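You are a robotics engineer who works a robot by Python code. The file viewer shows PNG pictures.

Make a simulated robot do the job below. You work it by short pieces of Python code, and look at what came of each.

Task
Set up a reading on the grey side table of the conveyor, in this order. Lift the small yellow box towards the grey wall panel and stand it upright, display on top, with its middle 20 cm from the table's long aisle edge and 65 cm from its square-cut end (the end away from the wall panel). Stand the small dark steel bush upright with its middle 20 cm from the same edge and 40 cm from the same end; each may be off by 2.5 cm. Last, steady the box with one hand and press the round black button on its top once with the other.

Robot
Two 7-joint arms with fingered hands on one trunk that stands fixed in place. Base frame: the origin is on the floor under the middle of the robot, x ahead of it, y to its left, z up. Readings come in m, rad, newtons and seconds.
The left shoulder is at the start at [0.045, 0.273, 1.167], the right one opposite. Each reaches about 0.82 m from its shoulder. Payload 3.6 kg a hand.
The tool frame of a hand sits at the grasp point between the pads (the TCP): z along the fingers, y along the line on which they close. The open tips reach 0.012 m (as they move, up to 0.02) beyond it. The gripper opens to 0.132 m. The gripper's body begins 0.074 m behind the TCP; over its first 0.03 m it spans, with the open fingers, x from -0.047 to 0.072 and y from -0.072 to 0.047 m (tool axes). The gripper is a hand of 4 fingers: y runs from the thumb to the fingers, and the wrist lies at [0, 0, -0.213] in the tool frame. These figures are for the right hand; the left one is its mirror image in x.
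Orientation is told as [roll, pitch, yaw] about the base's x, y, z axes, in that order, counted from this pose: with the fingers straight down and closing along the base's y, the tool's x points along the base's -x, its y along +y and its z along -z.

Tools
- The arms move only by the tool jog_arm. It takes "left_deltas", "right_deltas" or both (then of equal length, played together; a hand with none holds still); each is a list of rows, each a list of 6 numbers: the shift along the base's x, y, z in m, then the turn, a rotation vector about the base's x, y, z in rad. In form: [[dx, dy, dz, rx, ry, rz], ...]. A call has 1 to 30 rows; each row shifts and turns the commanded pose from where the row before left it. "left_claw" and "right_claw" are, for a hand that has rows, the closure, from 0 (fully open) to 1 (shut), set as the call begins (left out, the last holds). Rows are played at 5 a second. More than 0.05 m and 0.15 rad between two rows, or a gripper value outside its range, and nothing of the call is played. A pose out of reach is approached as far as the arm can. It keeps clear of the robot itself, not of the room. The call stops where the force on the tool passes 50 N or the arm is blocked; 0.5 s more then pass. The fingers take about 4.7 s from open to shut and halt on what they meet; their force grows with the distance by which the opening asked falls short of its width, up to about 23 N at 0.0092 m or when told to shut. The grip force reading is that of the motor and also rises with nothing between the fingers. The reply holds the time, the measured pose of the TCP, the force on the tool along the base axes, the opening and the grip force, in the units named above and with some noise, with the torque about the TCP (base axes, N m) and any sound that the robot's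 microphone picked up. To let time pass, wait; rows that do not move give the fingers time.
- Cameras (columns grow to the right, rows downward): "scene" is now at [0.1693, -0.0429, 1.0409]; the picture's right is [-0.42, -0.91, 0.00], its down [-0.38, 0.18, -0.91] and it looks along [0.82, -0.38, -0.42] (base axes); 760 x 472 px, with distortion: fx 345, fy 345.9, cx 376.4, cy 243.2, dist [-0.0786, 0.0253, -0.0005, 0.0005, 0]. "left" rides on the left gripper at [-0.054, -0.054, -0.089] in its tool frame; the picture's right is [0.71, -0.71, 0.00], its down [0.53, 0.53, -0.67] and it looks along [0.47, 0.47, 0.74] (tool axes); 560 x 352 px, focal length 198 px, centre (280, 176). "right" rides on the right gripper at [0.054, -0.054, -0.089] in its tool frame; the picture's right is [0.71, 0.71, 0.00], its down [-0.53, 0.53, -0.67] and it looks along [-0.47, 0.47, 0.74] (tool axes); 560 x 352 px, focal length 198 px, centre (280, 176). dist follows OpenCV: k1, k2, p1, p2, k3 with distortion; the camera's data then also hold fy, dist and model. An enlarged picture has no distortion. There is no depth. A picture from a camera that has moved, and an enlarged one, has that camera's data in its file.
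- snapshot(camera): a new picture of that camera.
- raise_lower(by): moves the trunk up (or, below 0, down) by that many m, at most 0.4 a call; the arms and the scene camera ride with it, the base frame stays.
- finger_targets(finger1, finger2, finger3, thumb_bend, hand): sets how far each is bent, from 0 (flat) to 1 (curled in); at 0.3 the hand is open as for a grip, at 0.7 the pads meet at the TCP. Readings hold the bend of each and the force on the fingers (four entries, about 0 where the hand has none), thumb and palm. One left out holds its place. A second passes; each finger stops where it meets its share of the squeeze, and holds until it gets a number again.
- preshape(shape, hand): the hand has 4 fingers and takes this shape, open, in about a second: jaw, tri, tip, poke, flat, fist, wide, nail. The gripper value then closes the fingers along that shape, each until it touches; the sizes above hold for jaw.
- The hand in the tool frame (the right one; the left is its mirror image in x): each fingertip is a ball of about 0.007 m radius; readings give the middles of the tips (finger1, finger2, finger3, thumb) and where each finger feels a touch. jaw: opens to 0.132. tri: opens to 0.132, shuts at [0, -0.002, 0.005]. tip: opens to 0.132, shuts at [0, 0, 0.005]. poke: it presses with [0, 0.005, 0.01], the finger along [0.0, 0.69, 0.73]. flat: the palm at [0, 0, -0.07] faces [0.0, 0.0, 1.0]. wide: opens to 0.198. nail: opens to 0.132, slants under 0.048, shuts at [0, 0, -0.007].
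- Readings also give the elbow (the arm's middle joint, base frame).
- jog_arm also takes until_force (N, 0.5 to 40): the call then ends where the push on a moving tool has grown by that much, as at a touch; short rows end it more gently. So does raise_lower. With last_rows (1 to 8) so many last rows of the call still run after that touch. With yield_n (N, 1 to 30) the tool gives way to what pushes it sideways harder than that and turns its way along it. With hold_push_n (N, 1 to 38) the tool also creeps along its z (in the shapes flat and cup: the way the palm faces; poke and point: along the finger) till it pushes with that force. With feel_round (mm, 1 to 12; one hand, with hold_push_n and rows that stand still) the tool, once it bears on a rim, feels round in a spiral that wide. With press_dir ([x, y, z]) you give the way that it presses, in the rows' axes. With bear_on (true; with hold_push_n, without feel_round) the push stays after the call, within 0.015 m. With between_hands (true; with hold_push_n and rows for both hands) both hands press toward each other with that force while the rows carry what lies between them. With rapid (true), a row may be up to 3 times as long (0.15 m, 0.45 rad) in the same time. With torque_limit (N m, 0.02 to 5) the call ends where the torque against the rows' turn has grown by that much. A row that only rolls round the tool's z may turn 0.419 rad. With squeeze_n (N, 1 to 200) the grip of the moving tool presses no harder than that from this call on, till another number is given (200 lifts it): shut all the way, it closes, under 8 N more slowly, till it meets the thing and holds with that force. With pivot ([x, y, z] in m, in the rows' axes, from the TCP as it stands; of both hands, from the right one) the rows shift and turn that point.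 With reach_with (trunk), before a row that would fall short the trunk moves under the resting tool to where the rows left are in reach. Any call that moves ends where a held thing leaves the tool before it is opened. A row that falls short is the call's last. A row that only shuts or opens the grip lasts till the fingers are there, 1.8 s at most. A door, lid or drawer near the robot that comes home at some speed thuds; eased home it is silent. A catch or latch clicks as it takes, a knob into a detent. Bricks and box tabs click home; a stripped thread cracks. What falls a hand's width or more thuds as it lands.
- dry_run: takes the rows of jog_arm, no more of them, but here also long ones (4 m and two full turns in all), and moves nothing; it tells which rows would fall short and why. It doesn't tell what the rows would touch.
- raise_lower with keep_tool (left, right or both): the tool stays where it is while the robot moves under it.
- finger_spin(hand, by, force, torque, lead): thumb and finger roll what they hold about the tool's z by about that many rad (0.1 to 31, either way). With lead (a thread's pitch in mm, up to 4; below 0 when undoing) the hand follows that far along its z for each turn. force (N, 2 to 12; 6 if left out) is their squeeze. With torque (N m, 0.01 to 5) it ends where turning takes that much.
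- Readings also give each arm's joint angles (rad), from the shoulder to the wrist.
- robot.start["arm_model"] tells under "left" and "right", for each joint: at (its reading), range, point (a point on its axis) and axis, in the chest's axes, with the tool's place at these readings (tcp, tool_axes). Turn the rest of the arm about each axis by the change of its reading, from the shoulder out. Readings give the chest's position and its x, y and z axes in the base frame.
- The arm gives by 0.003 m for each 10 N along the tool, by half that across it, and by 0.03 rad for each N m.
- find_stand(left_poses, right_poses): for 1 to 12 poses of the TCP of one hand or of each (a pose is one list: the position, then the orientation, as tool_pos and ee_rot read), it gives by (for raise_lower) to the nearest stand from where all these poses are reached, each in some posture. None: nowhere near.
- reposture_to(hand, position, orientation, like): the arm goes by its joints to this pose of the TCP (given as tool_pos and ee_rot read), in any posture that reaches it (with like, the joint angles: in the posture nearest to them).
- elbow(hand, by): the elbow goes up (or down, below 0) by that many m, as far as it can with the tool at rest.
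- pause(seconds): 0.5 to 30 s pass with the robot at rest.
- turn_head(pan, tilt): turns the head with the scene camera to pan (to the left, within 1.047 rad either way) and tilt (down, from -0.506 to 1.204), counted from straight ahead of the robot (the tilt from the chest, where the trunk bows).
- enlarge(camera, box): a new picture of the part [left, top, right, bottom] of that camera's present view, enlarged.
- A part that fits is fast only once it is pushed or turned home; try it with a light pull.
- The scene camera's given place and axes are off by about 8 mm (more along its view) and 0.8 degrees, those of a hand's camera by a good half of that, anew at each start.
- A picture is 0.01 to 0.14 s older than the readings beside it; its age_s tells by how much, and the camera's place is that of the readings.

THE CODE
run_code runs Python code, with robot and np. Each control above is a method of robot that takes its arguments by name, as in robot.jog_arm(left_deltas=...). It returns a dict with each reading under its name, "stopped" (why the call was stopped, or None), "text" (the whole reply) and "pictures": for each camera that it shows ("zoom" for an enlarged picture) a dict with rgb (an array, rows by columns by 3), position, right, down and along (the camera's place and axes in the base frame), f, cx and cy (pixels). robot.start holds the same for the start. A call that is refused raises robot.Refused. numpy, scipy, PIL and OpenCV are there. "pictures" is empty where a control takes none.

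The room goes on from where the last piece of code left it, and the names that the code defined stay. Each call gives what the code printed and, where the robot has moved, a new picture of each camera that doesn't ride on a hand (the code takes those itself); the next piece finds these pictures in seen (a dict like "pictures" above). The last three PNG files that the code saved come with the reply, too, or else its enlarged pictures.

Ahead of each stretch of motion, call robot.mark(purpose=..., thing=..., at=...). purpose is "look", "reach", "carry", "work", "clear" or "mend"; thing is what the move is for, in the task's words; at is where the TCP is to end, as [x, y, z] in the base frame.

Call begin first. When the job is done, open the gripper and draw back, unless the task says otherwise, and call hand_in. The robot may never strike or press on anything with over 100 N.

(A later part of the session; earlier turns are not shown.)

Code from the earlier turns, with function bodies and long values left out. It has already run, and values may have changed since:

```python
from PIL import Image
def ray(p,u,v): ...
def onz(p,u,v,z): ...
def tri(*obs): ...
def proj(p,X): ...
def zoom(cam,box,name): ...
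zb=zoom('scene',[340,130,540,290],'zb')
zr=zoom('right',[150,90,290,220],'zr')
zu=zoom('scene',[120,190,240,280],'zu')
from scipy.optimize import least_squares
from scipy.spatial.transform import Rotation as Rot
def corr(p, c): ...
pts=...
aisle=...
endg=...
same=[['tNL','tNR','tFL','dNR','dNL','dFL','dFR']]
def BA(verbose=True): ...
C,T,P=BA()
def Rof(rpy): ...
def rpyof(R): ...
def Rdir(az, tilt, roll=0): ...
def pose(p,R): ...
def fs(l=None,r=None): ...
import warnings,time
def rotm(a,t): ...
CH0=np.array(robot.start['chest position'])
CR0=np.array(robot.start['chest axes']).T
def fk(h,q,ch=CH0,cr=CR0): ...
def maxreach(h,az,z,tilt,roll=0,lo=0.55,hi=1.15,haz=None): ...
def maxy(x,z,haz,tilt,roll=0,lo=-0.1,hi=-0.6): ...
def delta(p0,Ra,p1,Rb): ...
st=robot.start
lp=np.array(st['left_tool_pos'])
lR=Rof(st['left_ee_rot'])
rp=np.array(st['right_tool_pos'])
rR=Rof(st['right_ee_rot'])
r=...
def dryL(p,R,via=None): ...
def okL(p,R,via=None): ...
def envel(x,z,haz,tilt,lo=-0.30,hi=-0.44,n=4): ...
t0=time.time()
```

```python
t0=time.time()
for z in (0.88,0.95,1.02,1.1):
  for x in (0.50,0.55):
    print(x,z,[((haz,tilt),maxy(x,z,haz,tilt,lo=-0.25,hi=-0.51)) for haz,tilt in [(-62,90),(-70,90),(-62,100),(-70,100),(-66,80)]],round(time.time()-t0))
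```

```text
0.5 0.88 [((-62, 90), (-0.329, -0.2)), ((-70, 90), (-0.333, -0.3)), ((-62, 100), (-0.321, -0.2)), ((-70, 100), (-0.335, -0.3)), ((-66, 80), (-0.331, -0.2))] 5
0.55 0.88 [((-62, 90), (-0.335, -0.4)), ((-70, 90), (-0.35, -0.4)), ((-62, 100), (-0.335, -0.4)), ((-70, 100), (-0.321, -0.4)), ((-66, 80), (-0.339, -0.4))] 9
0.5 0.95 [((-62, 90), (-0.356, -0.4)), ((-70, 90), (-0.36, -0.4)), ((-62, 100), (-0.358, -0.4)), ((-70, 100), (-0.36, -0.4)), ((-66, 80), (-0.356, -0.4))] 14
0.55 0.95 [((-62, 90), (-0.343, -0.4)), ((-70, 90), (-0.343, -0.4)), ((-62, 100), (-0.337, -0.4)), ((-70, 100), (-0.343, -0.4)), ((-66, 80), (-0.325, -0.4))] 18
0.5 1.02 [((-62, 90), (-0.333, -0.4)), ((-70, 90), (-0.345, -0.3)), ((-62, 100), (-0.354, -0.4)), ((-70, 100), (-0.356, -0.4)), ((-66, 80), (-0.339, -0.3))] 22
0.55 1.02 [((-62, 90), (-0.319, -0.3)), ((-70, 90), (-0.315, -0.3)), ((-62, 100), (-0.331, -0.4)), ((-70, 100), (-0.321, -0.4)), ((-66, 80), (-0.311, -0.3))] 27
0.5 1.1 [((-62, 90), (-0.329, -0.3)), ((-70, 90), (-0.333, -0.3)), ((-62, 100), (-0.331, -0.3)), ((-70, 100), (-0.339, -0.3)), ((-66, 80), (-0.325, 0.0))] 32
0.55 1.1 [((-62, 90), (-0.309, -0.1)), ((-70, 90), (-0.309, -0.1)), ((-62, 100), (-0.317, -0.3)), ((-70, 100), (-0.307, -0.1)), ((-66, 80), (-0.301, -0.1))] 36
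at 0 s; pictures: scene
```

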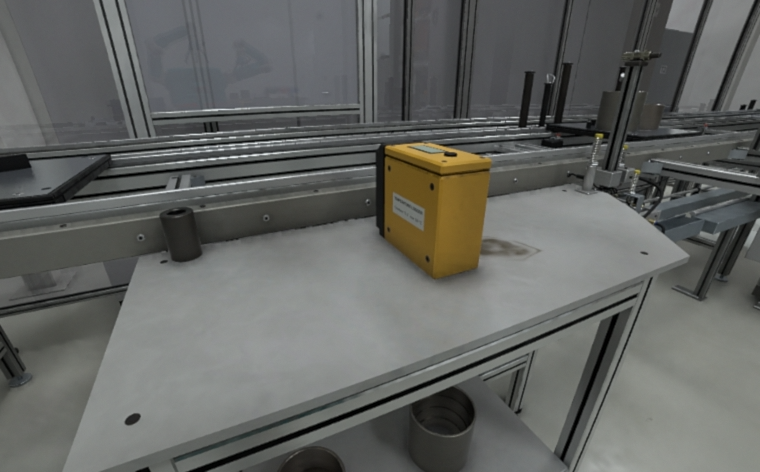

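```python
t0=time.time()
SH=np.array([0.045,0.273,1.167])
def Rfrom(d,roll=0):
    d=np.array(d)/np.linalg.norm(d);return Rdir(np.degrees(np.arctan2(d[1],d[0])),np.degrees(np.arccos(-d[2])),roll)
def env2(el,rad,lo=-0.32,hi=-0.48,n=4,del_=0):
    e=np.radians(el);u=np.array([np.cos(e),0,np.sin(e)]);e2=np.radians(el+del_);u2=np.array([np.cos(e2),0,np.sin(e2)]);bt=''
    for i in range(n):
        m=(lo+hi)/2;p=SH+rad*u;p[1]=m
        # elbow that gives a straight forearm+hand
        als=np.radians(np.linspace(0,60,121));E=SH+0.313*(np.cos(als)[:,None]*u2+np.sin(als)[:,None]*np.array([0,-1,0]))
        dd=np.linalg.norm(E-p,axis=1);k=np.argmax(dd<0.502) if (dd<0.502).any() else np.argmin(dd)
        v=SH+(rad+0.08)*u;v[1]=-0.1
        o,t=okL(p,Rfrom(p-E[k]),via=[(v,Rdir(-50,85))])
        if o: lo=m;bt=(round(np.degrees(als[k])),t[:150])
        else: hi=m
    return round(lo,3),bt
for el in (45,55,65,75,85):
    print(el,env2(el,0.45),round(time.time()-t0))
```

```text
45 (-0.33, (24, "row 3 (row 3: the arm would meet the robot's body; short by 0.012 m and 0.035 rad; another posture of the arm reaches the last pose; with reach_with t")) 8
55 (-0.35, (30, "row 3 (row 3: the arm would meet the robot's body; short by 0.023 m and 0.052 rad; another posture of the arm reaches the last pose; with reach_with t")) 16
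65 (-0.35, (30, "row 3 (row 3: the arm would meet the robot's body; short by 0.011 m and 0.035 rad; another posture of the arm reaches the last pose; with reach_with t")) 23
75 (-0.36, (32, "row 3 (row 3: the arm would meet the robot's body; short by 0.031 m and 0.087 rad; another posture of the arm reaches the last pose; with reach_with t")) 32
85 (-0.36, (32, 'row 2, 3 (row 2: joint 1 at its end (1 is at the shoulder); short by 0.005 m and 0.017 rad; another posture of the arm reaches the last pose; with rea')) 40
at 0 s; pictures: scene
```

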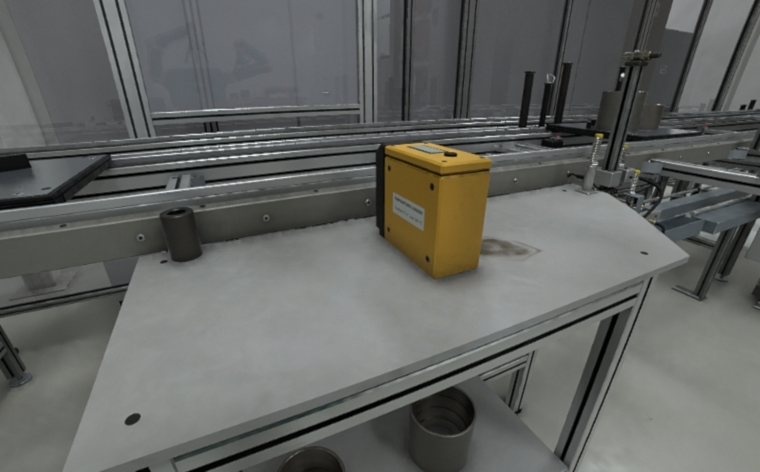

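```python
def ony(p,u,v,y):
    o,d=ray(p,u,v); return o+d*(y-o[1])/d[1]
zbc=corr(zb,C['s']);zrc=corr(zr,C['r'])
for uv in [(214,200),(205,200),(189,200),(189,66),(204,46),(190,285),(200,312)]:
    print(uv,ony(zbc,*uv,-0.292),ony(zbc,*uv,-0.30))
for uv in [(217,315),(208,325),(186,326),(160,312)]:
    print(uv,onz(zrc,*uv,0.955))
zr4=zoom('right',[160,160,230,220],'zr4')
t0=time.time()
for el in (0,20,35,45,55,65,75):
    print(el,env2(el,0.32,lo=-0.33,hi=-0.49,n=5),round(time.time()-t0))
```

```text
(214, 200) [ 0.6531 -0.292   0.871 ] [ 0.6692 -0.3     0.8656]
(205, 200) [ 0.665  -0.292   0.8678] [ 0.6814 -0.3     0.8622]
(189, 200) [ 0.6872 -0.292   0.8617] [ 0.7044 -0.3     0.8559]
(189, 66) [ 0.6861 -0.292   0.9414] [ 0.7033 -0.3     0.9382]
(204, 46) [ 0.6665 -0.292   0.9551] [ 0.683  -0.3     0.9524]
(190, 285) [ 0.6864 -0.292   0.8066] [ 0.7036 -0.3     0.799 ]
(200, 312) [ 0.6719 -0.292   0.7937] [ 0.6886 -0.3     0.7858]
(217, 315) [ 0.6504 -0.292   0.955 ]
(208, 325) [ 0.6668 -0.2908  0.955 ]
(186, 326) [ 0.6805 -0.3029  0.955 ]
(160, 312) [ 0.6787 -0.3259  0.955 ]
zr4 (352, 560, 3) {'position': array([ 0.2825, -0.402 ,  1.2351]), 'right': array([-0.7069,  0.7073,  0.0001]), 'down': array([0.5259, 0.5255, 0.6688]), 'along': array([ 0.473 ,  0.4727, -0.7435]), 'f': 1164.2, 'cx': 778.7, 'cy': 93.9, 'age_s': 0.11}
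0 (-0.355, (24, 'every row is in reach')) 5
20 (-0.345, (22, 'every row is in reach')) 11
35 (-0.335, (20, 'every row is in reach')) 18
45 (-0.345, (22, 'every row is in reach')) 25
55 (-0.38, (30, "row 3 (row 3: the arm would meet the robot's body; short by 0.024 m and 0.052 rad; another posture of the arm reaches the last pose; with reach_with t")) 34
65 (-0.39, (32, "row 3 (row 3: the arm would meet the robot's body; short by 0.02 m and 0.052 rad; another posture of the arm reaches the last pose; with reach_with th")) 42
75 (-0.395, (33, "row 3 (row 3: the arm would meet the robot's body; short by 0.031 m and 0.07 rad; another posture of the arm reaches the last pose; with reach_with th")) 49
at 0 s; pictures: scene, zr4.png
```

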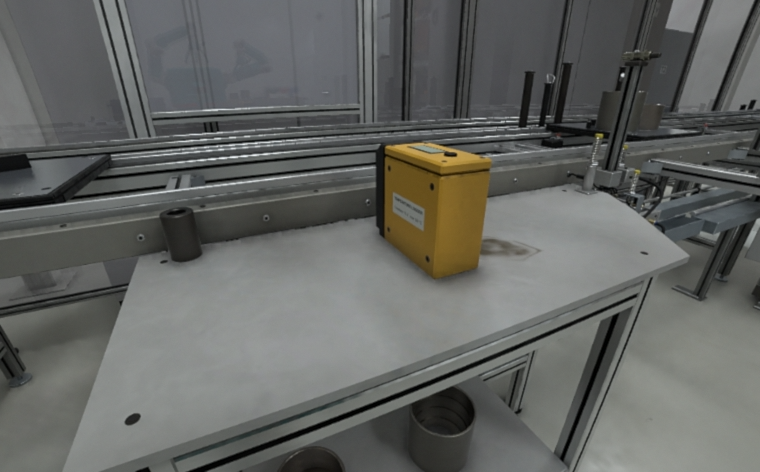

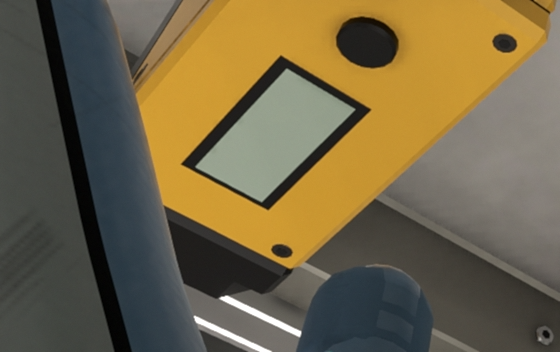

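```python
def chest_at(by):
    s=(0.261-by)/0.676;b=0.436*s**2.71
    return np.array([0.233*np.sin(b),0,CH0[2]+by]),Rot.from_euler('y',b).as_matrix()
def tocur(by,p,R):
    c,cr=chest_at(by);M=CR0@cr.T
    return CH0+M@(np.array(p)-c),M@R
def rowsfrom(p,R,ws):
    rows=[]
    for a,b in ws:
        rows.append(delta(p,R,a,b));p,R=np.array(a,float),b
    return rows
Rg=Rdir(0,5,45);Rn=Rdir(-60,5,45)
for by in (0,-0.06,-0.1):
    ws=[([0.595,-0.331,1.0],Rg),([0.595,-0.331,0.942],Rg),([0.58,-0.551,0.975],Rg),([0.58,-0.551,0.942],Rg),([0.57,-0.54,1.01],Rg),([0.6,-0.2,0.98],Rdir(15,35,15)),([0.68,0.007,0.90],Rdir(20,50)),([0.725,0.0235,0.86],Rdir(20,50)),([0.70,0.01,0.89],Rdir(20,50)),([0.565,-0.304,0.86],Rdir(20,50)),([0.53,-0.33,0.98],Rdir(15,35,15)),([0.57,-0.54,1.01],Rg),([0.58,-0.551,0.942],Rg),([0.465,-0.36,0.942],Rn)]
    r=robot.dry_run(right_deltas=rowsfrom(rp,rR,[tocur(by,*w) for w in ws]));print(by,r['text'].split('\n')[0])
    for tilt,y in [(50,-0.28),(50,-0.30),(60,-0.30),(60,-0.32)]:
        wl=[(lp,lR),tocur(by,[0.42,y+0.07,1.03],Rdir(-75,tilt,90)),tocur(by,[0.43,y,0.965],Rdir(-75,tilt,90))]
        wr=[tocur(by,[0.465,y-0.06,0.942],Rn)]*3
        r=robot.dry_run(right_deltas=rowsfrom(rp,rR,wr),left_deltas=rowsfrom(lp,lR,wl));print('   press',tilt,y,r['text'].split('\nleft fing')[0][:330])
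print(Rdir(-75,55,90))
def onx(p,u,v,x):
    o,d=ray(p,u,v); return o+d*(x-o[0])/d[0]
zuc=corr(zu,C['s'])
print('rail top',onx(zuc,0,176,0.766),onx(zuc,759,77,0.766))
for uv in [(272,137),(459,106),(365.5,119),(312,129),(420,110)]: print(onz(zuc,*uv,0.8685))
```

```text
0 every row is in reach
   press 50 -0.28 every row is in reach
   press 50 -0.3 every row is in reach
   press 60 -0.3 every row is in reach
   press 60 -0.32 left hand would fall short: row 3 (row 3: the arm would meet the robot's body; short by 0.003 m and 0.0 rad; the last pose is in reach with the trunk moved by -0.05 m; with reach_with the robot looks for a place from which the rows are in reach)
-0.06 every row is in reach
   press 50 -0.28 every row is in reach
   press 50 -0.3 left hand would fall short: row 3 (row 3: the arm would meet the robot's body; short by 0.004 m and 0.0 rad; the last pose is in reach with the trunk moved by -0.25 m; with reach_with the robot looks for a place from which the rows are in reach)
   press 60 -0.3 every row is in reach
   press 60 -0.32 every row is in reach
-0.1 every row is in reach
   press 50 -0.28 every row is in reach
   press 50 -0.3 left hand would fall short: row 3 (row 3: the arm would meet the robot's body; short by 0.007 m and 0.0 rad; no clear posture reaches the last pose from here; it does with the tool turned by [-0.244, -0.07, -0.017] rad about the base axes; with reach_with the robot looks for a place from which the rows are in reach)
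   press 60 -0.3 every row is in reach
   press 60 -0.32 every row is in reach
[[-0.9659 -0.1485  0.212 ]
 [-0.2588  0.554  -0.7912]
 [-0.     -0.8192 -0.5736]]
rail top [0.766  0.126  0.8559] [ 0.766  -0.087   0.8559]
[0.7278 0.0501 0.8685]
[0.7348 0.0016 0.8685]
[0.7338 0.0266 0.8685]
[0.7306 0.0402 0.8685]
[0.7358 0.0122 0.8685]
at 0 s; pictures: scene
```

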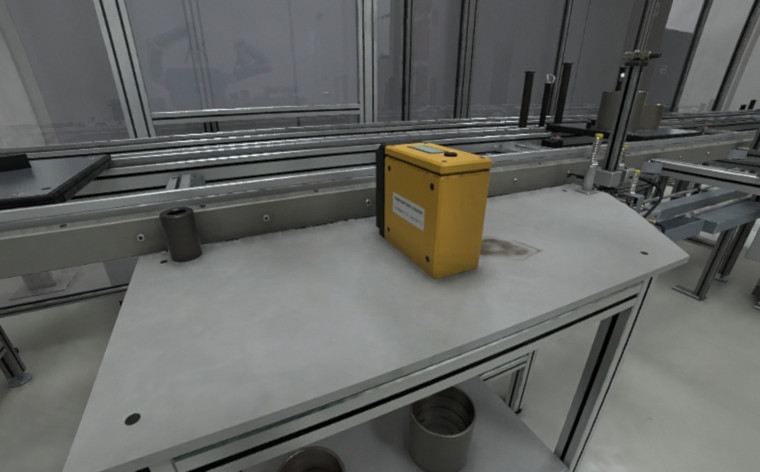

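```python
t0=time.time()
for x,z,haz,tilt in [(0.53,0.94,-72,97),(0.53,0.88,-73,90),(0.53,0.94,-66,100),(0.48,0.94,-76,97),(0.48,0.86,-78,88)]:
    for y in (-0.36,-0.38,-0.40):
        t=dryL([x,y,z],Rdir(haz,tilt),via=[([0.55,-0.1,1.0],Rdir(-50,70))])
        print(x,y,z,haz,tilt,t[t.find('rad;')+4:t.find('; with reach')],round(time.time()-t0))
```

```text
0.53 -0.36 0.94 -72 97  no clear posture reaches the last pose from here 1
0.53 -0.38 0.94 -72 97  no clear posture reaches the last pose from here 3
0.53 -0.4 0.94 -72 97  no clear posture reaches the last pose from here 5
0.53 -0.36 0.88 -73 90  no clear posture reaches the last pose from here 6
0.53 -0.38 0.88 -73 90  no clear posture reaches the last pose from here 8
0.53 -0.4 0.88 -73 90  no clear posture reaches the last pose from here 9
0.53 -0.36 0.94 -66 100  no clear posture reaches the last pose from here 11
0.53 -0.38 0.94 -66 100  no clear posture reaches the last pose from here 12
0.53 -0.4 0.94 -66 100  no clear posture reaches the last pose from here 14
0.48 -0.36 0.94 -76 97  the last pose is in reach with the trunk moved by -0.4 m 15
0.48 -0.38 0.94 -76 97  no clear posture reaches the last pose from here 17
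0.48 -0.4 0.94 -76 97  no clear posture reaches the last pose from here 18
0.48 -0.36 0.86 -78 88  no clear posture reaches the last pose from here 20
0.48 -0.38 0.86 -78 88  no clear posture reaches the last pose from here 21
0.48 -0.4 0.86 -78 88  no clear posture reaches the last pose from here 23
at 0 s; pictures: scene
```

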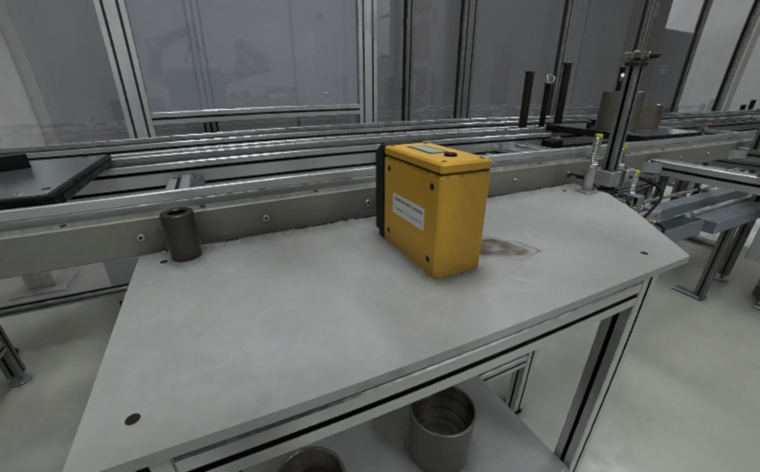

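```python
from scipy.interpolate import PchipInterpolator
from scipy.spatial.transform import Slerp
last=dict(robot.start)
cmd={'left':(lp.copy(),lR.copy()),'right':(rp.copy(),rR.copy())}
def path(p0,Ra,ws,v=0.04,w=0.12,nmin=3,n=None):
    Ps=np.array([p0]+[a for a,b in ws],float);Rs=Rot.from_matrix([Ra]+[b for a,b in ws])
    seg=np.maximum(np.linalg.norm(np.diff(Ps,axis=0),axis=1)/v,(Rs[1:]*Rs[:-1].inv()).magnitude()/w)+1e-6
    s=np.r_[0,np.cumsum(seg)];fp=PchipInterpolator(s,Ps);fr=Slerp(s,Rs)
    N=n or max(nmin,int(np.ceil(s[-1]+2)))
    while True:
        k=np.arange(N);wt=np.minimum(1,np.minimum(k+1,N-k)/3.);ss=np.clip(np.r_[0,np.cumsum(wt)]/wt.sum()*s[-1],0,s[-1])
        pp=fp(ss);rr=fr(ss);rows=np.c_[np.diff(pp,axis=0),(rr[1:]*rr[:-1].inv()).as_rotvec()]
        if n or (np.linalg.norm(rows[:,:3],axis=1).max()<0.0495 and np.linalg.norm(rows[:,3:],axis=1).max()<0.149): return rows.tolist()
        N+=1
def show(r,h):
    print('t',r.get('time'),'stopped:',r['stopped'],'chest',r.get('chest position'))
    for k in ('tool_pos','ee_rot','wrist_force','wrist_torque','opening','gripper_force','bend','finger forces','fingertips','joint angles','elbow'): print(' ',k,r.get(h+'_'+k))
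    for k in r:
        if k not in robot.start: print('  *',k,r[k])
def meas(h,r=None):
    r=r or last;return np.array(r[h+'_tool_pos']),Rof(r[h+'_ee_rot'])
def upd(r):
    last.update({k:v for k,v in r.items() if k!='pictures'});return r
def go(h,ws,claw=None,v=0.04,w=0.12,nmin=3,**kw):
    rows=path(*cmd[h],ws,v,w,nmin);k={h+'_deltas':rows}
    if claw is not None:k[h+'_claw']=claw
    r=upd(robot.jog_arm(**k,**kw))
    cmd[h]=(np.array(ws[-1][0],float),ws[-1][1]) if not r['stopped'] else meas(h,r)
    show(r,h);return r
def snap(c,name=None,k=2):
    p=robot.snapshot(camera=c)['pictures'][c];im=Image.fromarray(p['rgb']);im.resize((im.width*k,im.height*k),Image.LANCZOS).save((name or c)+'.png');return p
robot.mark(purpose='reach',thing='small yellow box',at=[0.592,-0.331,0.942])
r=upd(robot.preshape(shape='wide',hand='right'));show(r,'right')
r=go('right',[([0.55,-0.333,1.04],Rdir(0,4,40)),([0.588,-0.331,0.99],Rg)],claw=0.12)
right1=snap('right')
```

```text
t 0.9 stopped: None chest [0.0077, -0.0003, 1.1383]
  tool_pos [0.3363, -0.3463, 1.1456]
  ee_rot [0.0, 0.002, 0.001]
  wrist_force [-0.4, 0.4, -0.2]
  wrist_torque [0.02, -0.03, 0.02]
  opening 0.1928
  gripper_force 0.0
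  bend [0.0, 0.0, 0.0, 0.03]
  finger forces [0.1, 0.0, 0.0, 0.1, 0.0, 0.0]
  fingertips [[0.1025, 0.0001, -0.0172], [0.0003, 0.1029, -0.0166], [-0.1033, -0.0001, -0.0171], [-0.0005, -0.103, -0.0159]]
  joint angles [1.34, 1.494, -0.593, 2.047, 2.061, -2.011, -0.545]
  elbow [0.181, -0.5537, 1.2271]
t 4.1 stopped: None chest [0.0079, -0.0002, 1.1381]
  tool_pos [0.5863, -0.3316, 0.9934]
  ee_rot [-0.06, -0.06, 0.78]
  wrist_force [-0.3, -0.5, 0.4]
  wrist_torque [0.0, 0.0, 0.03]
  opening 0.1738
  gripper_force 0.1
  bend [0.09, 0.09, 0.09, 0.0]
  finger forces [0.0, 0.0, 0.0, 0.1, 0.1, 0.0]
  fingertips [[0.0942, -0.0005, -0.0084], [-0.0009, 0.0941, -0.0083], [-0.094, -0.0002, -0.0081], [0.0002, -0.0948, -0.0107]]
  joint angles [1.426, 0.981, -1.126, 1.223, 1.543, -1.611, -1.813]
  elbow [0.3068, -0.4514, 1.1733]
  * right joints allow a turn about the tool's z of [4.712, -1.047]
at 4 s; pictures: scene, right.png
```

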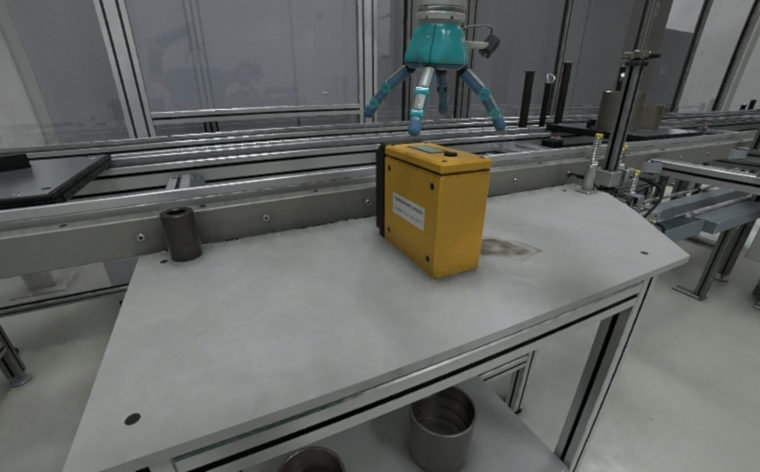

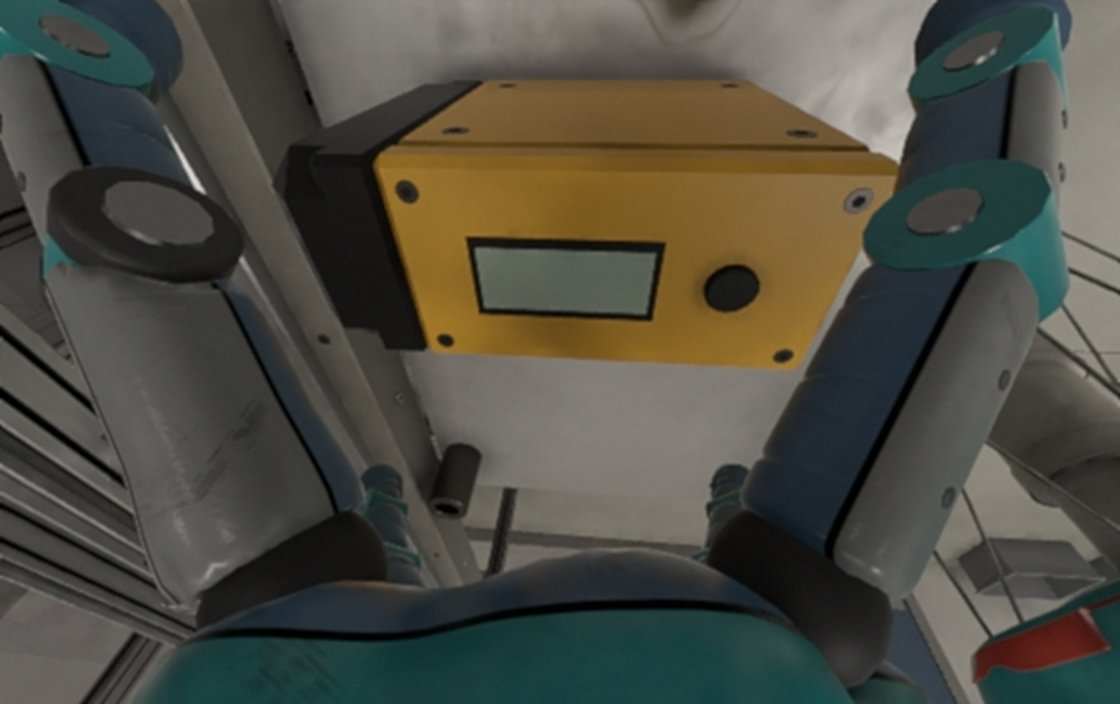

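```python
def add(n,c,p,u,v,k=2,table=0):
    pts.setdefault(n,(table,[]))[1].append((c,p,u/k,v/k))
for n,uv in dict(tNL=(783.5,356),tNR=(858,201),tFL=(445.5,340),button=(733,289),dNR=(657,250),dNL=(647,314),dFL=(484,308),dFR=(475,246),bushtop=(448,508)).items():
    print(n,proj(corr(right1,C['r']),P[n])*2,uv);add(n,'r',right1,*uv)
add('tFR','r',right1,406,191);add('tFR','s',zb,335,42.5,1);same[0].append('tFR')
C,T,P=BA()
rc=corr(right1,C['r']);ztop=P['tNL'][2]
for uv in [(378,160),(426,349),(310,160),(385,349),(290,150),(283,190),(347,326)]: print(uv,onz(rc,uv[0]/2,uv[1]/2,ztop))
z5=zoom('scene',[340,0,540,180],'z5')
```

```text
tNL [776.5998 339.8351] (783.5, 356)
tNR [848.6637 180.3199] (858, 201)
tFL [441.1709 325.6194] (445.5, 340)
button [725.0904 272.5682] (733, 289)
dNR [641.6581 236.3098] (657, 250)
dNL [637.4972 296.7255] (647, 314)
dFL [485.5255 292.1583] (484, 308)
dFR [470.8407 228.8052] (475, 246)
bushtop [445.1275 504.0317] (448, 508)
cost 33.77968179382414 132 70 2.651064267294771
[[ 0.0089  0.0015 -0.009   0.0016  0.0001  0.0069]
 [ 0.0025  0.0045  0.0075  0.0082  0.0026  0.0022]
 [ 0.0034  0.0025  0.0034 -0.0048  0.0031  0.0042]]
table [0.8032 0.3679 0.0954 0.0045] [0.0034 0.0013 0.0023 0.0037]
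scrNL [0.4082 0.0565 0.8032] [0.0013 0.0019 0.0035]
scrFL [0.7141 0.0579 0.8031] [0.0029 0.0021 0.0035]
corner [0.3684 0.0943 0.803 ] [0.0013 0.0024 0.0036]
tNL [ 0.4998 -0.2961  0.9604] [0.0012 0.0015 0.003 ]
tNR [ 0.5    -0.3553  0.9602] [0.0013 0.0018 0.003 ]
tFL [ 0.6325 -0.2957  0.9605] [0.0014 0.0017 0.0031]
button [ 0.5276 -0.326   0.9629] [0.0013 0.0017 0.003 ]
bNL [ 0.4924 -0.2882  0.8033] [0.0015 0.0017 0.0034]
bNR [ 0.492  -0.3635  0.8035] [0.0016 0.0019 0.0034]
dNR [ 0.5554 -0.3369  0.9606] [0.0013 0.0017 0.0031]
dNL [ 0.5545 -0.3132  0.9608] [0.0013 0.0016 0.003 ]
dFL [ 0.6129 -0.3133  0.9608] [0.0014 0.0017 0.0031]
dFR [ 0.6136 -0.3378  0.9608] [0.0014 0.0018 0.0031]
bushtop [0.7217 0.0243 0.8759] [0.0023 0.0018 0.0033]
bolt [ 0.7545 -0.1092  0.8338] [0.0034 0.0021 0.004 ]
tFR [ 0.6327 -0.3552  0.9608] [0.0016 0.002  0.0032]
(378, 160) [ 0.6391 -0.3638  0.9604]
(426, 349) [ 0.6421 -0.29    0.9604]
(310, 160) [ 0.6602 -0.3635  0.9604]
(385, 349) [ 0.6601 -0.2889  0.9604]
(290, 150) [ 0.6652 -0.3661  0.9604]
(283, 190) [ 0.6731 -0.3544  0.9604]
(347, 326) [ 0.6725 -0.3004  0.9604]
z5 (473, 760, 3) {'position': array([ 0.1694, -0.0428,  1.0406]), 'right': array([-0.42  , -0.9075,  0.0004]), 'down': array([-0.3793,  0.1752, -0.9085]), 'along': array([ 0.8244, -0.3818, -0.4178]), 'f': 855.3, 'cx': 214.6, 'cy': 629.2, 'age_s': 0.109}
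at 4 s; pictures: z5.png
```

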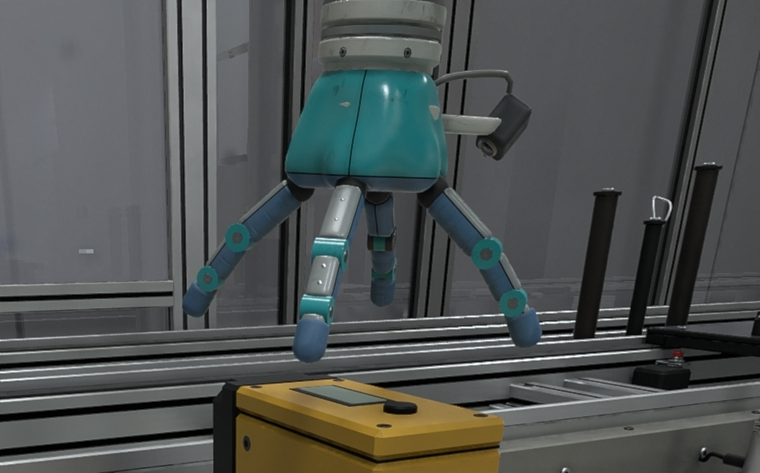

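```python
def tips(h,r=None):
    r=r or last;p,R=meas(h,r);return p+np.array(r[h+'_fingertips'])@R.T
known=[]
tp=tips('right')
for i,uv in enumerate([(526,333),(308,346),(195,305),(382,294)]):
    known.append(('s',z5,*uv,tp[i],2.5));print(proj(corr(z5,C['s']),tp[i]),uv)
tp0=tips('right',robot.start)
for i,uv in enumerate([(812,118),(693,429),(421,429),(292,120)]):
    known.append(('r',right0,uv[0]/2,uv[1]/2,tp0[i],3));print(proj(corr(right0,C['r']),tp0[i])*2,uv)
tp0=tips('left',robot.start)
for i,uv in enumerate([(290,124),(422,436),(699,434),(826,120)]):
    known.append(('l',left0,uv[0]/2,uv[1]/2,tp0[i],3));print(proj(corr(left0,C['l']),tp0[i])*2,uv)
def BA(verbose=True):
    names=list(pts)
    X0=[tri(*[(p,u,v) for _,p,u,v in pts[n][1]])[0] for n in names]
    x0=np.r_[np.zeros(18),0.80,0.37,0.09,0.0,np.ravel(X0)]
    def res(x):
        C={'s':x[0:6],'r':x[6:12],'l':x[12:18]}; zt,cx,cy,th=x[18:22]; P=x[22:].reshape(-1,3);cache={}
        def cc(c,p):
            if id(p) not in cache: cache[id(p)]=corr(p,C[c])
            return cache[id(p)]
        r=list(C['s']/np.array([.005,.005,.008,.009,.009,.009]))
        for k in 'rl': r+=list(C[k]/np.array([.003,.003,.005,.005,.005,.005]))
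        for n,X in zip(names,P):
            if pts[n][0]: r.append((X[2]-zt)/0.001)
            for c,p,u,v in pts[n][1]: r+=list((proj(cc(c,p),X)-[u,v])/1.2)
        for c,p,u,v,X,sg in known: r+=list((proj(cc(c,p),X)-[u,v])/sg)
        for g in same:
            zz=np.array([P[names.index(n)][2] for n in g]); r+=list((zz-zz.mean())/0.001)
        ex=np.array([np.cos(th),np.sin(th),0]); ey=np.array([-np.sin(th),np.cos(th),0]); O=np.array([cx,cy,zt])
        for c,p,u,v in aisle: r.append((onz(cc(c,p),u,v,zt)-O)@ex/0.0012)
        for c,p,u,v in endg: r.append((onz(cc(c,p),u,v,zt)-O)@ey/0.0012)
        return np.array(r)
    s=least_squares(res,x0,x_scale=0.01); x=s.x
    sd=np.sqrt(np.diag(np.linalg.inv(s.jac.T@s.jac)))
    if verbose:
        print('cost',s.cost,len(s.fun),len(x),np.abs(s.fun).max()); print(x[:18].reshape(3,6)); print('table',x[18:22],sd[18:22])
        for n,X,e in zip(names,x[22:].reshape(-1,3),sd[22:].reshape(-1,3)): print(n,X,e)
    return {'s':x[0:6],'r':x[6:12],'l':x[12:18]},x[18:22],dict(zip(names,x[22:].reshape(-1,3)))
C,T,P=BA()
```

```text
[527.9859 332.9995] (526, 333)
[307.0558 346.7145] (308, 346)
[196.3098 304.1915] (195, 305)
[384.6496 292.6954] (382, 294)
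[800.7911 118.8396] (812, 118)
[692.9768 428.2185] (693, 429)
[419.3039 430.8384] (421, 429)
[293.0318 113.9501] (292, 120)
[290.3965 118.2657] (290, 124)
[413.5808 425.3375] (422, 436)
[680.8402 425.2194] (699, 434)
[780.937  118.9134] (826, 120)
cost 34.50532833081692 156 70 2.557086456300937
[[ 0.0076  0.0021 -0.0092  0.0025  0.0025  0.008 ]
 [ 0.0022  0.0039  0.0077  0.0067  0.0019  0.0033]
 [-0.0012 -0.0011  0.0094 -0.0055  0.0046  0.0075]]
table [0.8025 0.3692 0.0965 0.0023] [0.0014 0.0012 0.0019 0.0028]
scrNL [0.4093 0.0574 0.8025] [0.0012 0.0016 0.0016]
scrFL [0.716  0.058  0.8025] [0.0027 0.0016 0.0015]
corner [0.3698 0.0952 0.8023] [0.0013 0.0021 0.0017]
tNL [ 0.5003 -0.2964  0.9601] [0.0008 0.0007 0.0007]
tNR [ 0.5004 -0.3556  0.96  ] [0.0008 0.0007 0.0007]
tFL [ 0.6329 -0.2962  0.9604] [0.001  0.0007 0.0008]
button [ 0.528  -0.3263  0.9627] [0.0008 0.0007 0.0008]
bNL [ 0.493  -0.2884  0.8026] [0.0012 0.001  0.0013]
bNR [ 0.4924 -0.3638  0.8028] [0.0012 0.0011 0.0013]
dNR [ 0.5558 -0.3373  0.9604] [0.0008 0.0007 0.0008]
dNL [ 0.5549 -0.3136  0.9606] [0.0008 0.0007 0.0007]
dFL [ 0.6133 -0.3137  0.9607] [0.0009 0.0007 0.0008]
dFR [ 0.6139 -0.3383  0.9607] [0.0009 0.0007 0.0008]
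bushtop [0.723  0.0242 0.8758] [0.0022 0.0014 0.0013]
bolt [ 0.7556 -0.1096  0.8336] [0.0036 0.0019 0.0027]
tFR [ 0.6329 -0.3556  0.9607] [0.001  0.0007 0.0008]
at 4 s; pictures: none, as the robot has not moved
```

```python
r=go('right',[([0.584,-0.3255,0.942],Rg)],claw=0.2,v=0.02)
def hold(h,claw,n=1,**kw):
    k={h+'_deltas':[[0]*6]*n}
    if claw is not None:k[h+'_claw']=claw
    r=upd(robot.jog_arm(**k,**kw));show(r,h);return r
r=hold('right',1.0,1)
right2=snap('right');z6=zoom('scene',[340,60,540,240],'z6')
```

```text
t 5.3 stopped: None chest [0.0079, -0.0002, 1.1385]
  tool_pos [0.5824, -0.3249, 0.9452]
  ee_rot [-0.061, -0.06, 0.781]
  wrist_force [0.2, -0.3, 0.5]
  wrist_torque [0.02, -0.02, -0.03]
  opening 0.1571
  gripper_force 0.2
  bend [0.18, 0.18, 0.18, 0.08]
  finger forces [0.0, 0.0, 0.1, 0.1, 0.1, 0.1]
  fingertips [[0.085, 0.0003, -0.0027], [0.0002, 0.0854, -0.0028], [-0.0848, -0.0004, -0.0029], [0.0, -0.086, -0.0033]]
  joint angles [1.361, 0.969, -1.171, 1.262, 1.522, -1.515, -1.782]
  elbow [0.3047, -0.4545, 1.1558]
  * right joints allow a turn about the tool's z of [4.712, -1.222]
t 8.2 stopped: None chest [0.0078, -0.0004, 1.1385]
  tool_pos [0.5838, -0.3259, 0.9449]
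  ee_rot [-0.058, -0.063, 0.783]
  wrist_force [0.8, -1.9, 1.0]
  wrist_torque [0.17, 0.03, -0.18]
  opening 0.1135
  gripper_force 23.1
  bend [0.34, 0.39, 0.39, 0.35]
  finger forces [23.9, 25.1, 24.7, 0.1, 28.2, 0.0]
  fingertips [[0.0663, 0.0003, 0.0057], [-0.0004, 0.058, 0.006], [-0.058, -0.0008, 0.0061], [-0.0002, -0.0646, 0.0063]]
  joint angles [1.361, 0.97, -1.168, 1.258, 1.525, -1.515, -1.787]
  elbow [0.3039, -0.4581, 1.1526]
  * left_mean force [0.1, 0.04, 0.03]
  * right_mean force [0.11, -0.71, 0.43]
  * right_touch [[0.0636, 0.0034, -0.0187], [0.0019, 0.0563, 0.0061], [-0.056, -0.0016, 0.0045], [-0.0029, -0.0608, 0.0007]]
  * right joints allow a turn about the tool's z of [4.712, -1.222]
z6 (473, 760, 3) {'position': array([ 0.1694, -0.043 ,  1.0411]), 'right': array([-0.4199, -0.9076,  0.0002]), 'down': array([-0.3794,  0.1753, -0.9085]), 'along': array([ 0.8245, -0.3815, -0.4179]), 'f': 877.4, 'cx': 212.0, 'cy': 480.7, 'age_s': 0.095}
at 8 s; pictures: scene, right.png, z6.png
```

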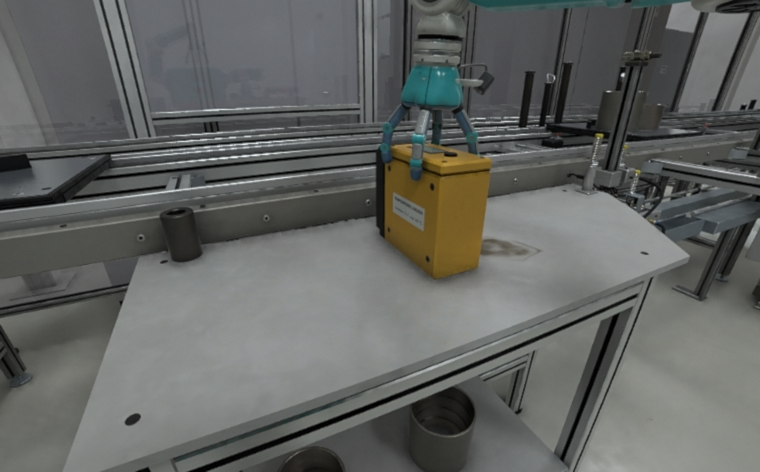

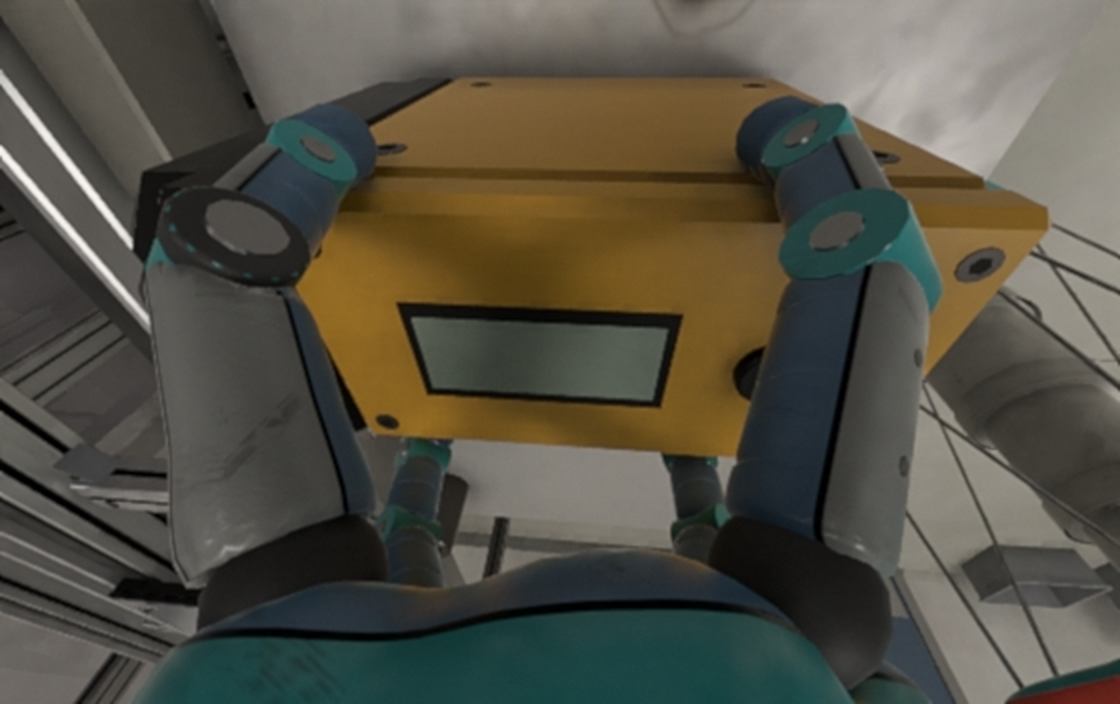

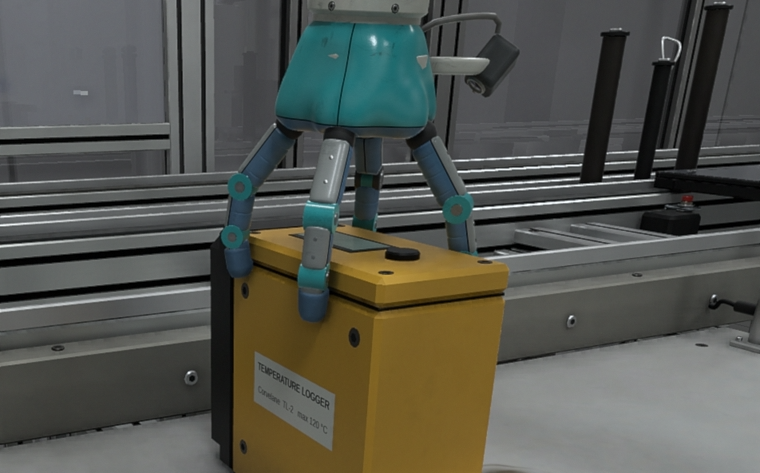

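```python
BG=np.array([0.575,-0.5495,0.942])
robot.mark(purpose='carry',thing='small yellow box',at=BG.tolist())
print(robot.dry_run(right_deltas=rowsfrom(*cmd['right'],[([0.584,-0.335,0.99],Rg),([0.578,-0.5,1.0],Rg),(BG+[0,0,0.012],Rg),(BG,Rg)]))['text'])
r=go('right',[([0.584,-0.326,0.965],Rg),([0.583,-0.345,1.0],Rg)],v=0.02)
right3=snap('right')
```

```text
every row is in reach
right fingertips at the last pose, as now bent (base frame): [[0.528, -0.597, 0.934], [0.533, -0.509, 0.935], [0.615, -0.509, 0.942], [0.62, -0.596, 0.942]]
t 10.9 stopped: None chest [0.01, 0.0001, 1.1386]
  tool_pos [0.5809, -0.346, 1.0019]
  ee_rot [-0.061, -0.067, 0.79]
  wrist_force [0.0, 0.6, -15.1]
  wrist_torque [0.06, 0.21, 0.0]
  opening 0.1133
  gripper_force 22.8
  bend [0.34, 0.39, 0.39, 0.35]
  finger forces [22.1, 24.9, 28.1, 0.0, 30.3, 0.1]
  fingertips [[0.0666, -0.0007, 0.0054], [0.0004, 0.0572, 0.0056], [-0.058, -0.0008, 0.0061], [-0.0002, -0.0646, 0.0063]]
  joint angles [1.429, 1.026, -1.122, 1.246, 1.562, -1.618, -1.84]
  elbow [0.298, -0.4619, 1.1804]
  * right_touch [[0.0636, 0.003, -0.0185], [0.0019, 0.0547, 0.0059], [-0.056, -0.0019, 0.0059], [-0.0031, -0.0615, -0.0007]]
  * right joints allow a turn about the tool's z of [4.712, -1.047]
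at 11 s; pictures: scene, right.png
```

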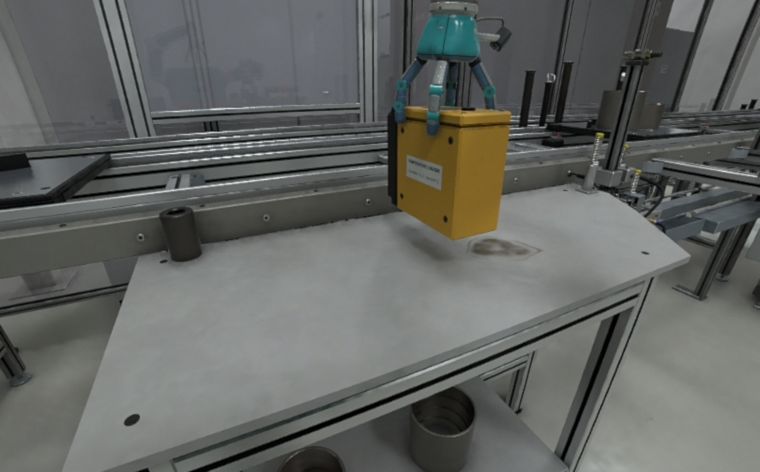

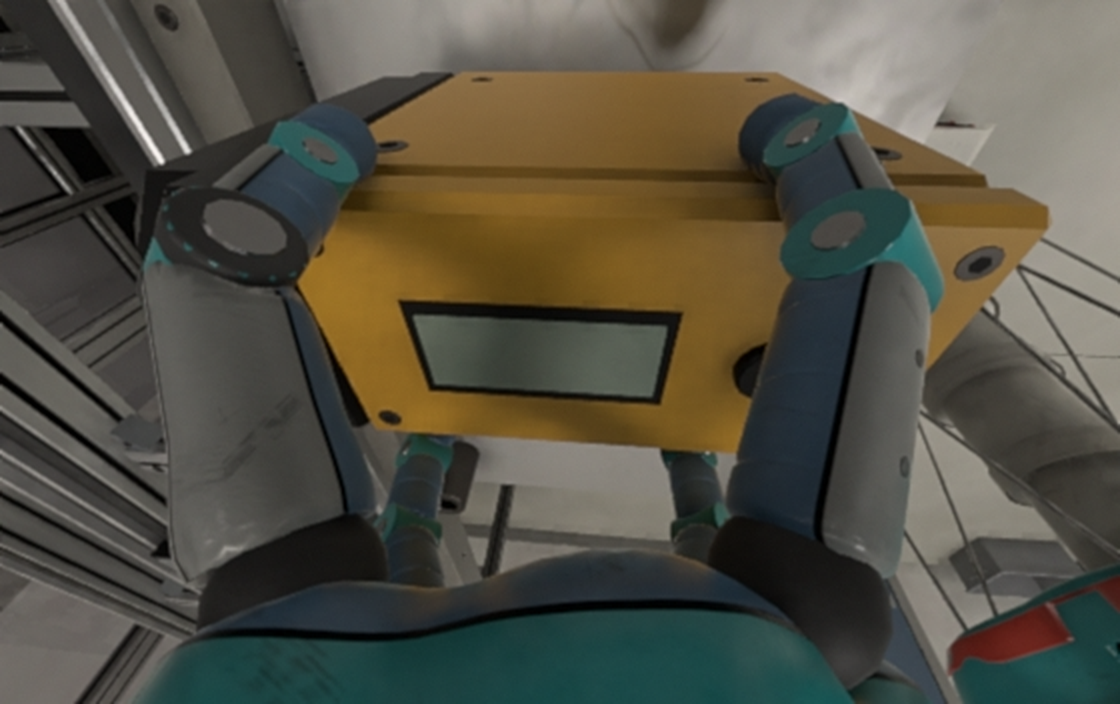

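```python
BG=np.array([0.573,-0.5495,0.942])
robot.mark(purpose='carry',thing='small yellow box',at=BG.tolist())
r=go('right',[([0.576,-0.51,0.995],Rg),(BG+[0,0,0.014],Rg)],v=0.03)
r=go('right',[(BG+[0,0,-0.004],Rg)],v=0.003,until_force=13)
```

```text
t 13.5 stopped: None chest [0.0082, -0.0015, 1.1384]
  tool_pos [0.5705, -0.5508, 0.958]
  ee_rot [-0.061, -0.067, 0.79]
  wrist_force [-0.2, -0.1, -14.8]
  wrist_torque [0.09, 0.18, -0.02]
  opening 0.1129
  gripper_force 22.6
  bend [0.33, 0.4, 0.39, 0.35]
  finger forces [19.2, 23.7, 29.7, 0.0, 33.9, 0.1]
  fingertips [[0.0681, 0.0002, 0.0052], [0.0008, 0.0557, 0.0059], [-0.058, -0.0008, 0.0061], [-0.0002, -0.0646, 0.0063]]
  joint angles [1.278, 1.159, -1.093, 0.831, 1.573, -1.524, -2.419]
  elbow [0.2636, -0.5035, 1.1588]
  * right_touch [[0.064, 0.0027, -0.0185], [0.0021, 0.0536, 0.0061], [-0.0546, -0.0021, 0.0062], [-0.0028, -0.0628, -0.0004]]
  * right joints allow a turn about the tool's z of [5.411, -0.524]
t 15.8 stopped: stopped in row 9 (right hand): the force on the tool changed by as much as was asked; the commanded pose now lies on the row's line, as far along as the tool got chest [0.0083, -0.0013, 1.1384]
  tool_pos [0.5702, -0.5502, 0.9487]
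  ee_rot [-0.059, -0.07, 0.788]
  wrist_force [1.1, -1.2, -9.9]
  wrist_torque [0.16, 0.06, 0.01]
  opening 0.1128
  gripper_force 23.1
  bend [0.33, 0.4, 0.39, 0.35]
  finger forces [18.8, 23.8, 29.0, 0.1, 34.8, 0.0]
  fingertips [[0.0681, 0.0002, 0.0052], [0.0008, 0.0557, 0.0059], [-0.0573, -0.0004, 0.0062], [-0.0002, -0.0646, 0.0063]]
  joint angles [1.257, 1.157, -1.086, 0.834, 1.571, -1.506, -2.419]
  elbow [0.2656, -0.503, 1.1548]
  * right_touch [[0.0639, 0.0033, -0.0191], [0.002, 0.0533, 0.0055], [-0.0555, -0.0019, 0.0058], [-0.003, -0.0612, 0.0006]]
  * right joints allow a turn about the tool's z of [5.411, -0.524]
  * stopped in row 9 (right hand) the force on the tool changed by as much as was asked; the commanded pose now lies on the row's line, as far along as the tool got
at 16 s; pictures: scene
```

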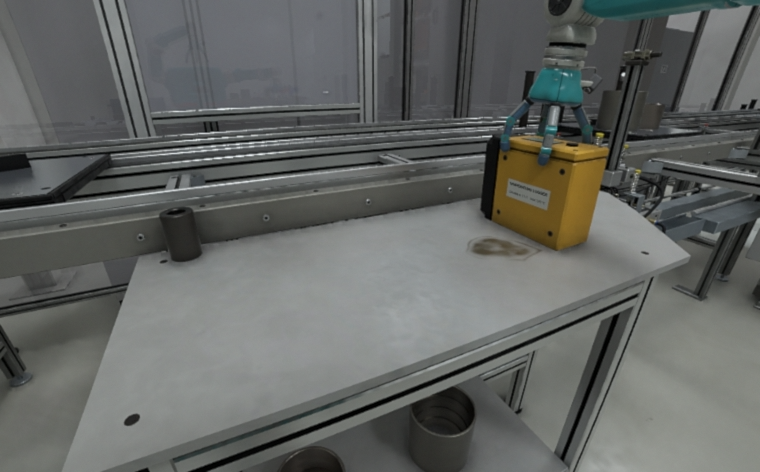

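```python
p,R=cmd['right'];cmd['right']=(p,Rg)
r=go('right',[(p+[0,0,-0.0035],Rg)],v=0.003,nmin=2)
if r['right_wrist_force'][2]>-6:
    robot.mark(purpose='clear',thing='small yellow box',at=[0.565,-0.55,0.995])
    r=hold('right',0.16,1)
right4=snap('right');z7=zoom('scene',[460,100,660,270],'z7')
```

```text
t 17.1 stopped: None chest [0.0078, -0.0011, 1.1385]
  tool_pos [0.5702, -0.5496, 0.9486]
  ee_rot [-0.06, -0.069, 0.786]
  wrist_force [1.0, -3.7, -4.4]
  wrist_torque [0.09, 0.11, -0.01]
  opening 0.1128
  gripper_force 22.8
  bend [0.33, 0.4, 0.39, 0.35]
  finger forces [19.4, 23.0, 28.5, 0.1, 35.6, 0.1]
  fingertips [[0.0681, 0.0002, 0.0052], [0.0008, 0.0557, 0.0059], [-0.0573, -0.0004, 0.0062], [-0.0002, -0.0646, 0.0063]]
  joint angles [1.255, 1.155, -1.086, 0.838, 1.567, -1.504, -2.416]
  elbow [0.2656, -0.503, 1.1548]
  * right_touch [[0.0641, 0.0032, -0.0184], [0.0022, 0.0538, 0.006], [-0.0546, -0.0029, 0.0062], [-0.0029, -0.0622, -0.0006]]
  * right joints allow a turn about the tool's z of [5.411, -0.524]
t 20.8 stopped: None chest [0.0074, 0.0, 1.1373]
  tool_pos [0.5709, -0.5483, 0.9484]
  ee_rot [-0.062, -0.061, 0.789]
  wrist_force [-0.8, 0.8, -0.2]
  wrist_torque [-0.03, 0.01, -0.03]
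  opening 0.1676
  gripper_force 0.0
  bend [0.14, 0.14, 0.13, 0.07]
  finger forces [0.0, 0.0, 0.0, 0.0, 0.0, 0.0]
  fingertips [[0.0891, 0.0, -0.0056], [0.0, 0.0895, -0.0057], [-0.0894, 0.0001, -0.0048], [-0.0003, -0.09, -0.0072]]
  joint angles [1.258, 1.152, -1.086, 0.838, 1.56, -1.51, -2.412]
  elbow [0.264, -0.5039, 1.1548]
  * left_mean force [0.08, 0.04, 0.13]
  * right_mean force [-0.03, -0.71, -2.25]
  * right joints allow a turn about the tool's z of [5.411, -0.524]
z7 (473, 760, 3) {'position': array([ 0.1696, -0.0428,  1.041 ]), 'right': array([-0.4198, -0.9076,  0.0004]), 'down': array([-0.3795,  0.1751, -0.9085]), 'along': array([ 0.8245, -0.3815, -0.418 ]), 'f': 915.0, 'cx': -127.0, 'cy': 398.1, 'age_s': 0.094}
at 21 s; pictures: scene, right.png, z7.png
```

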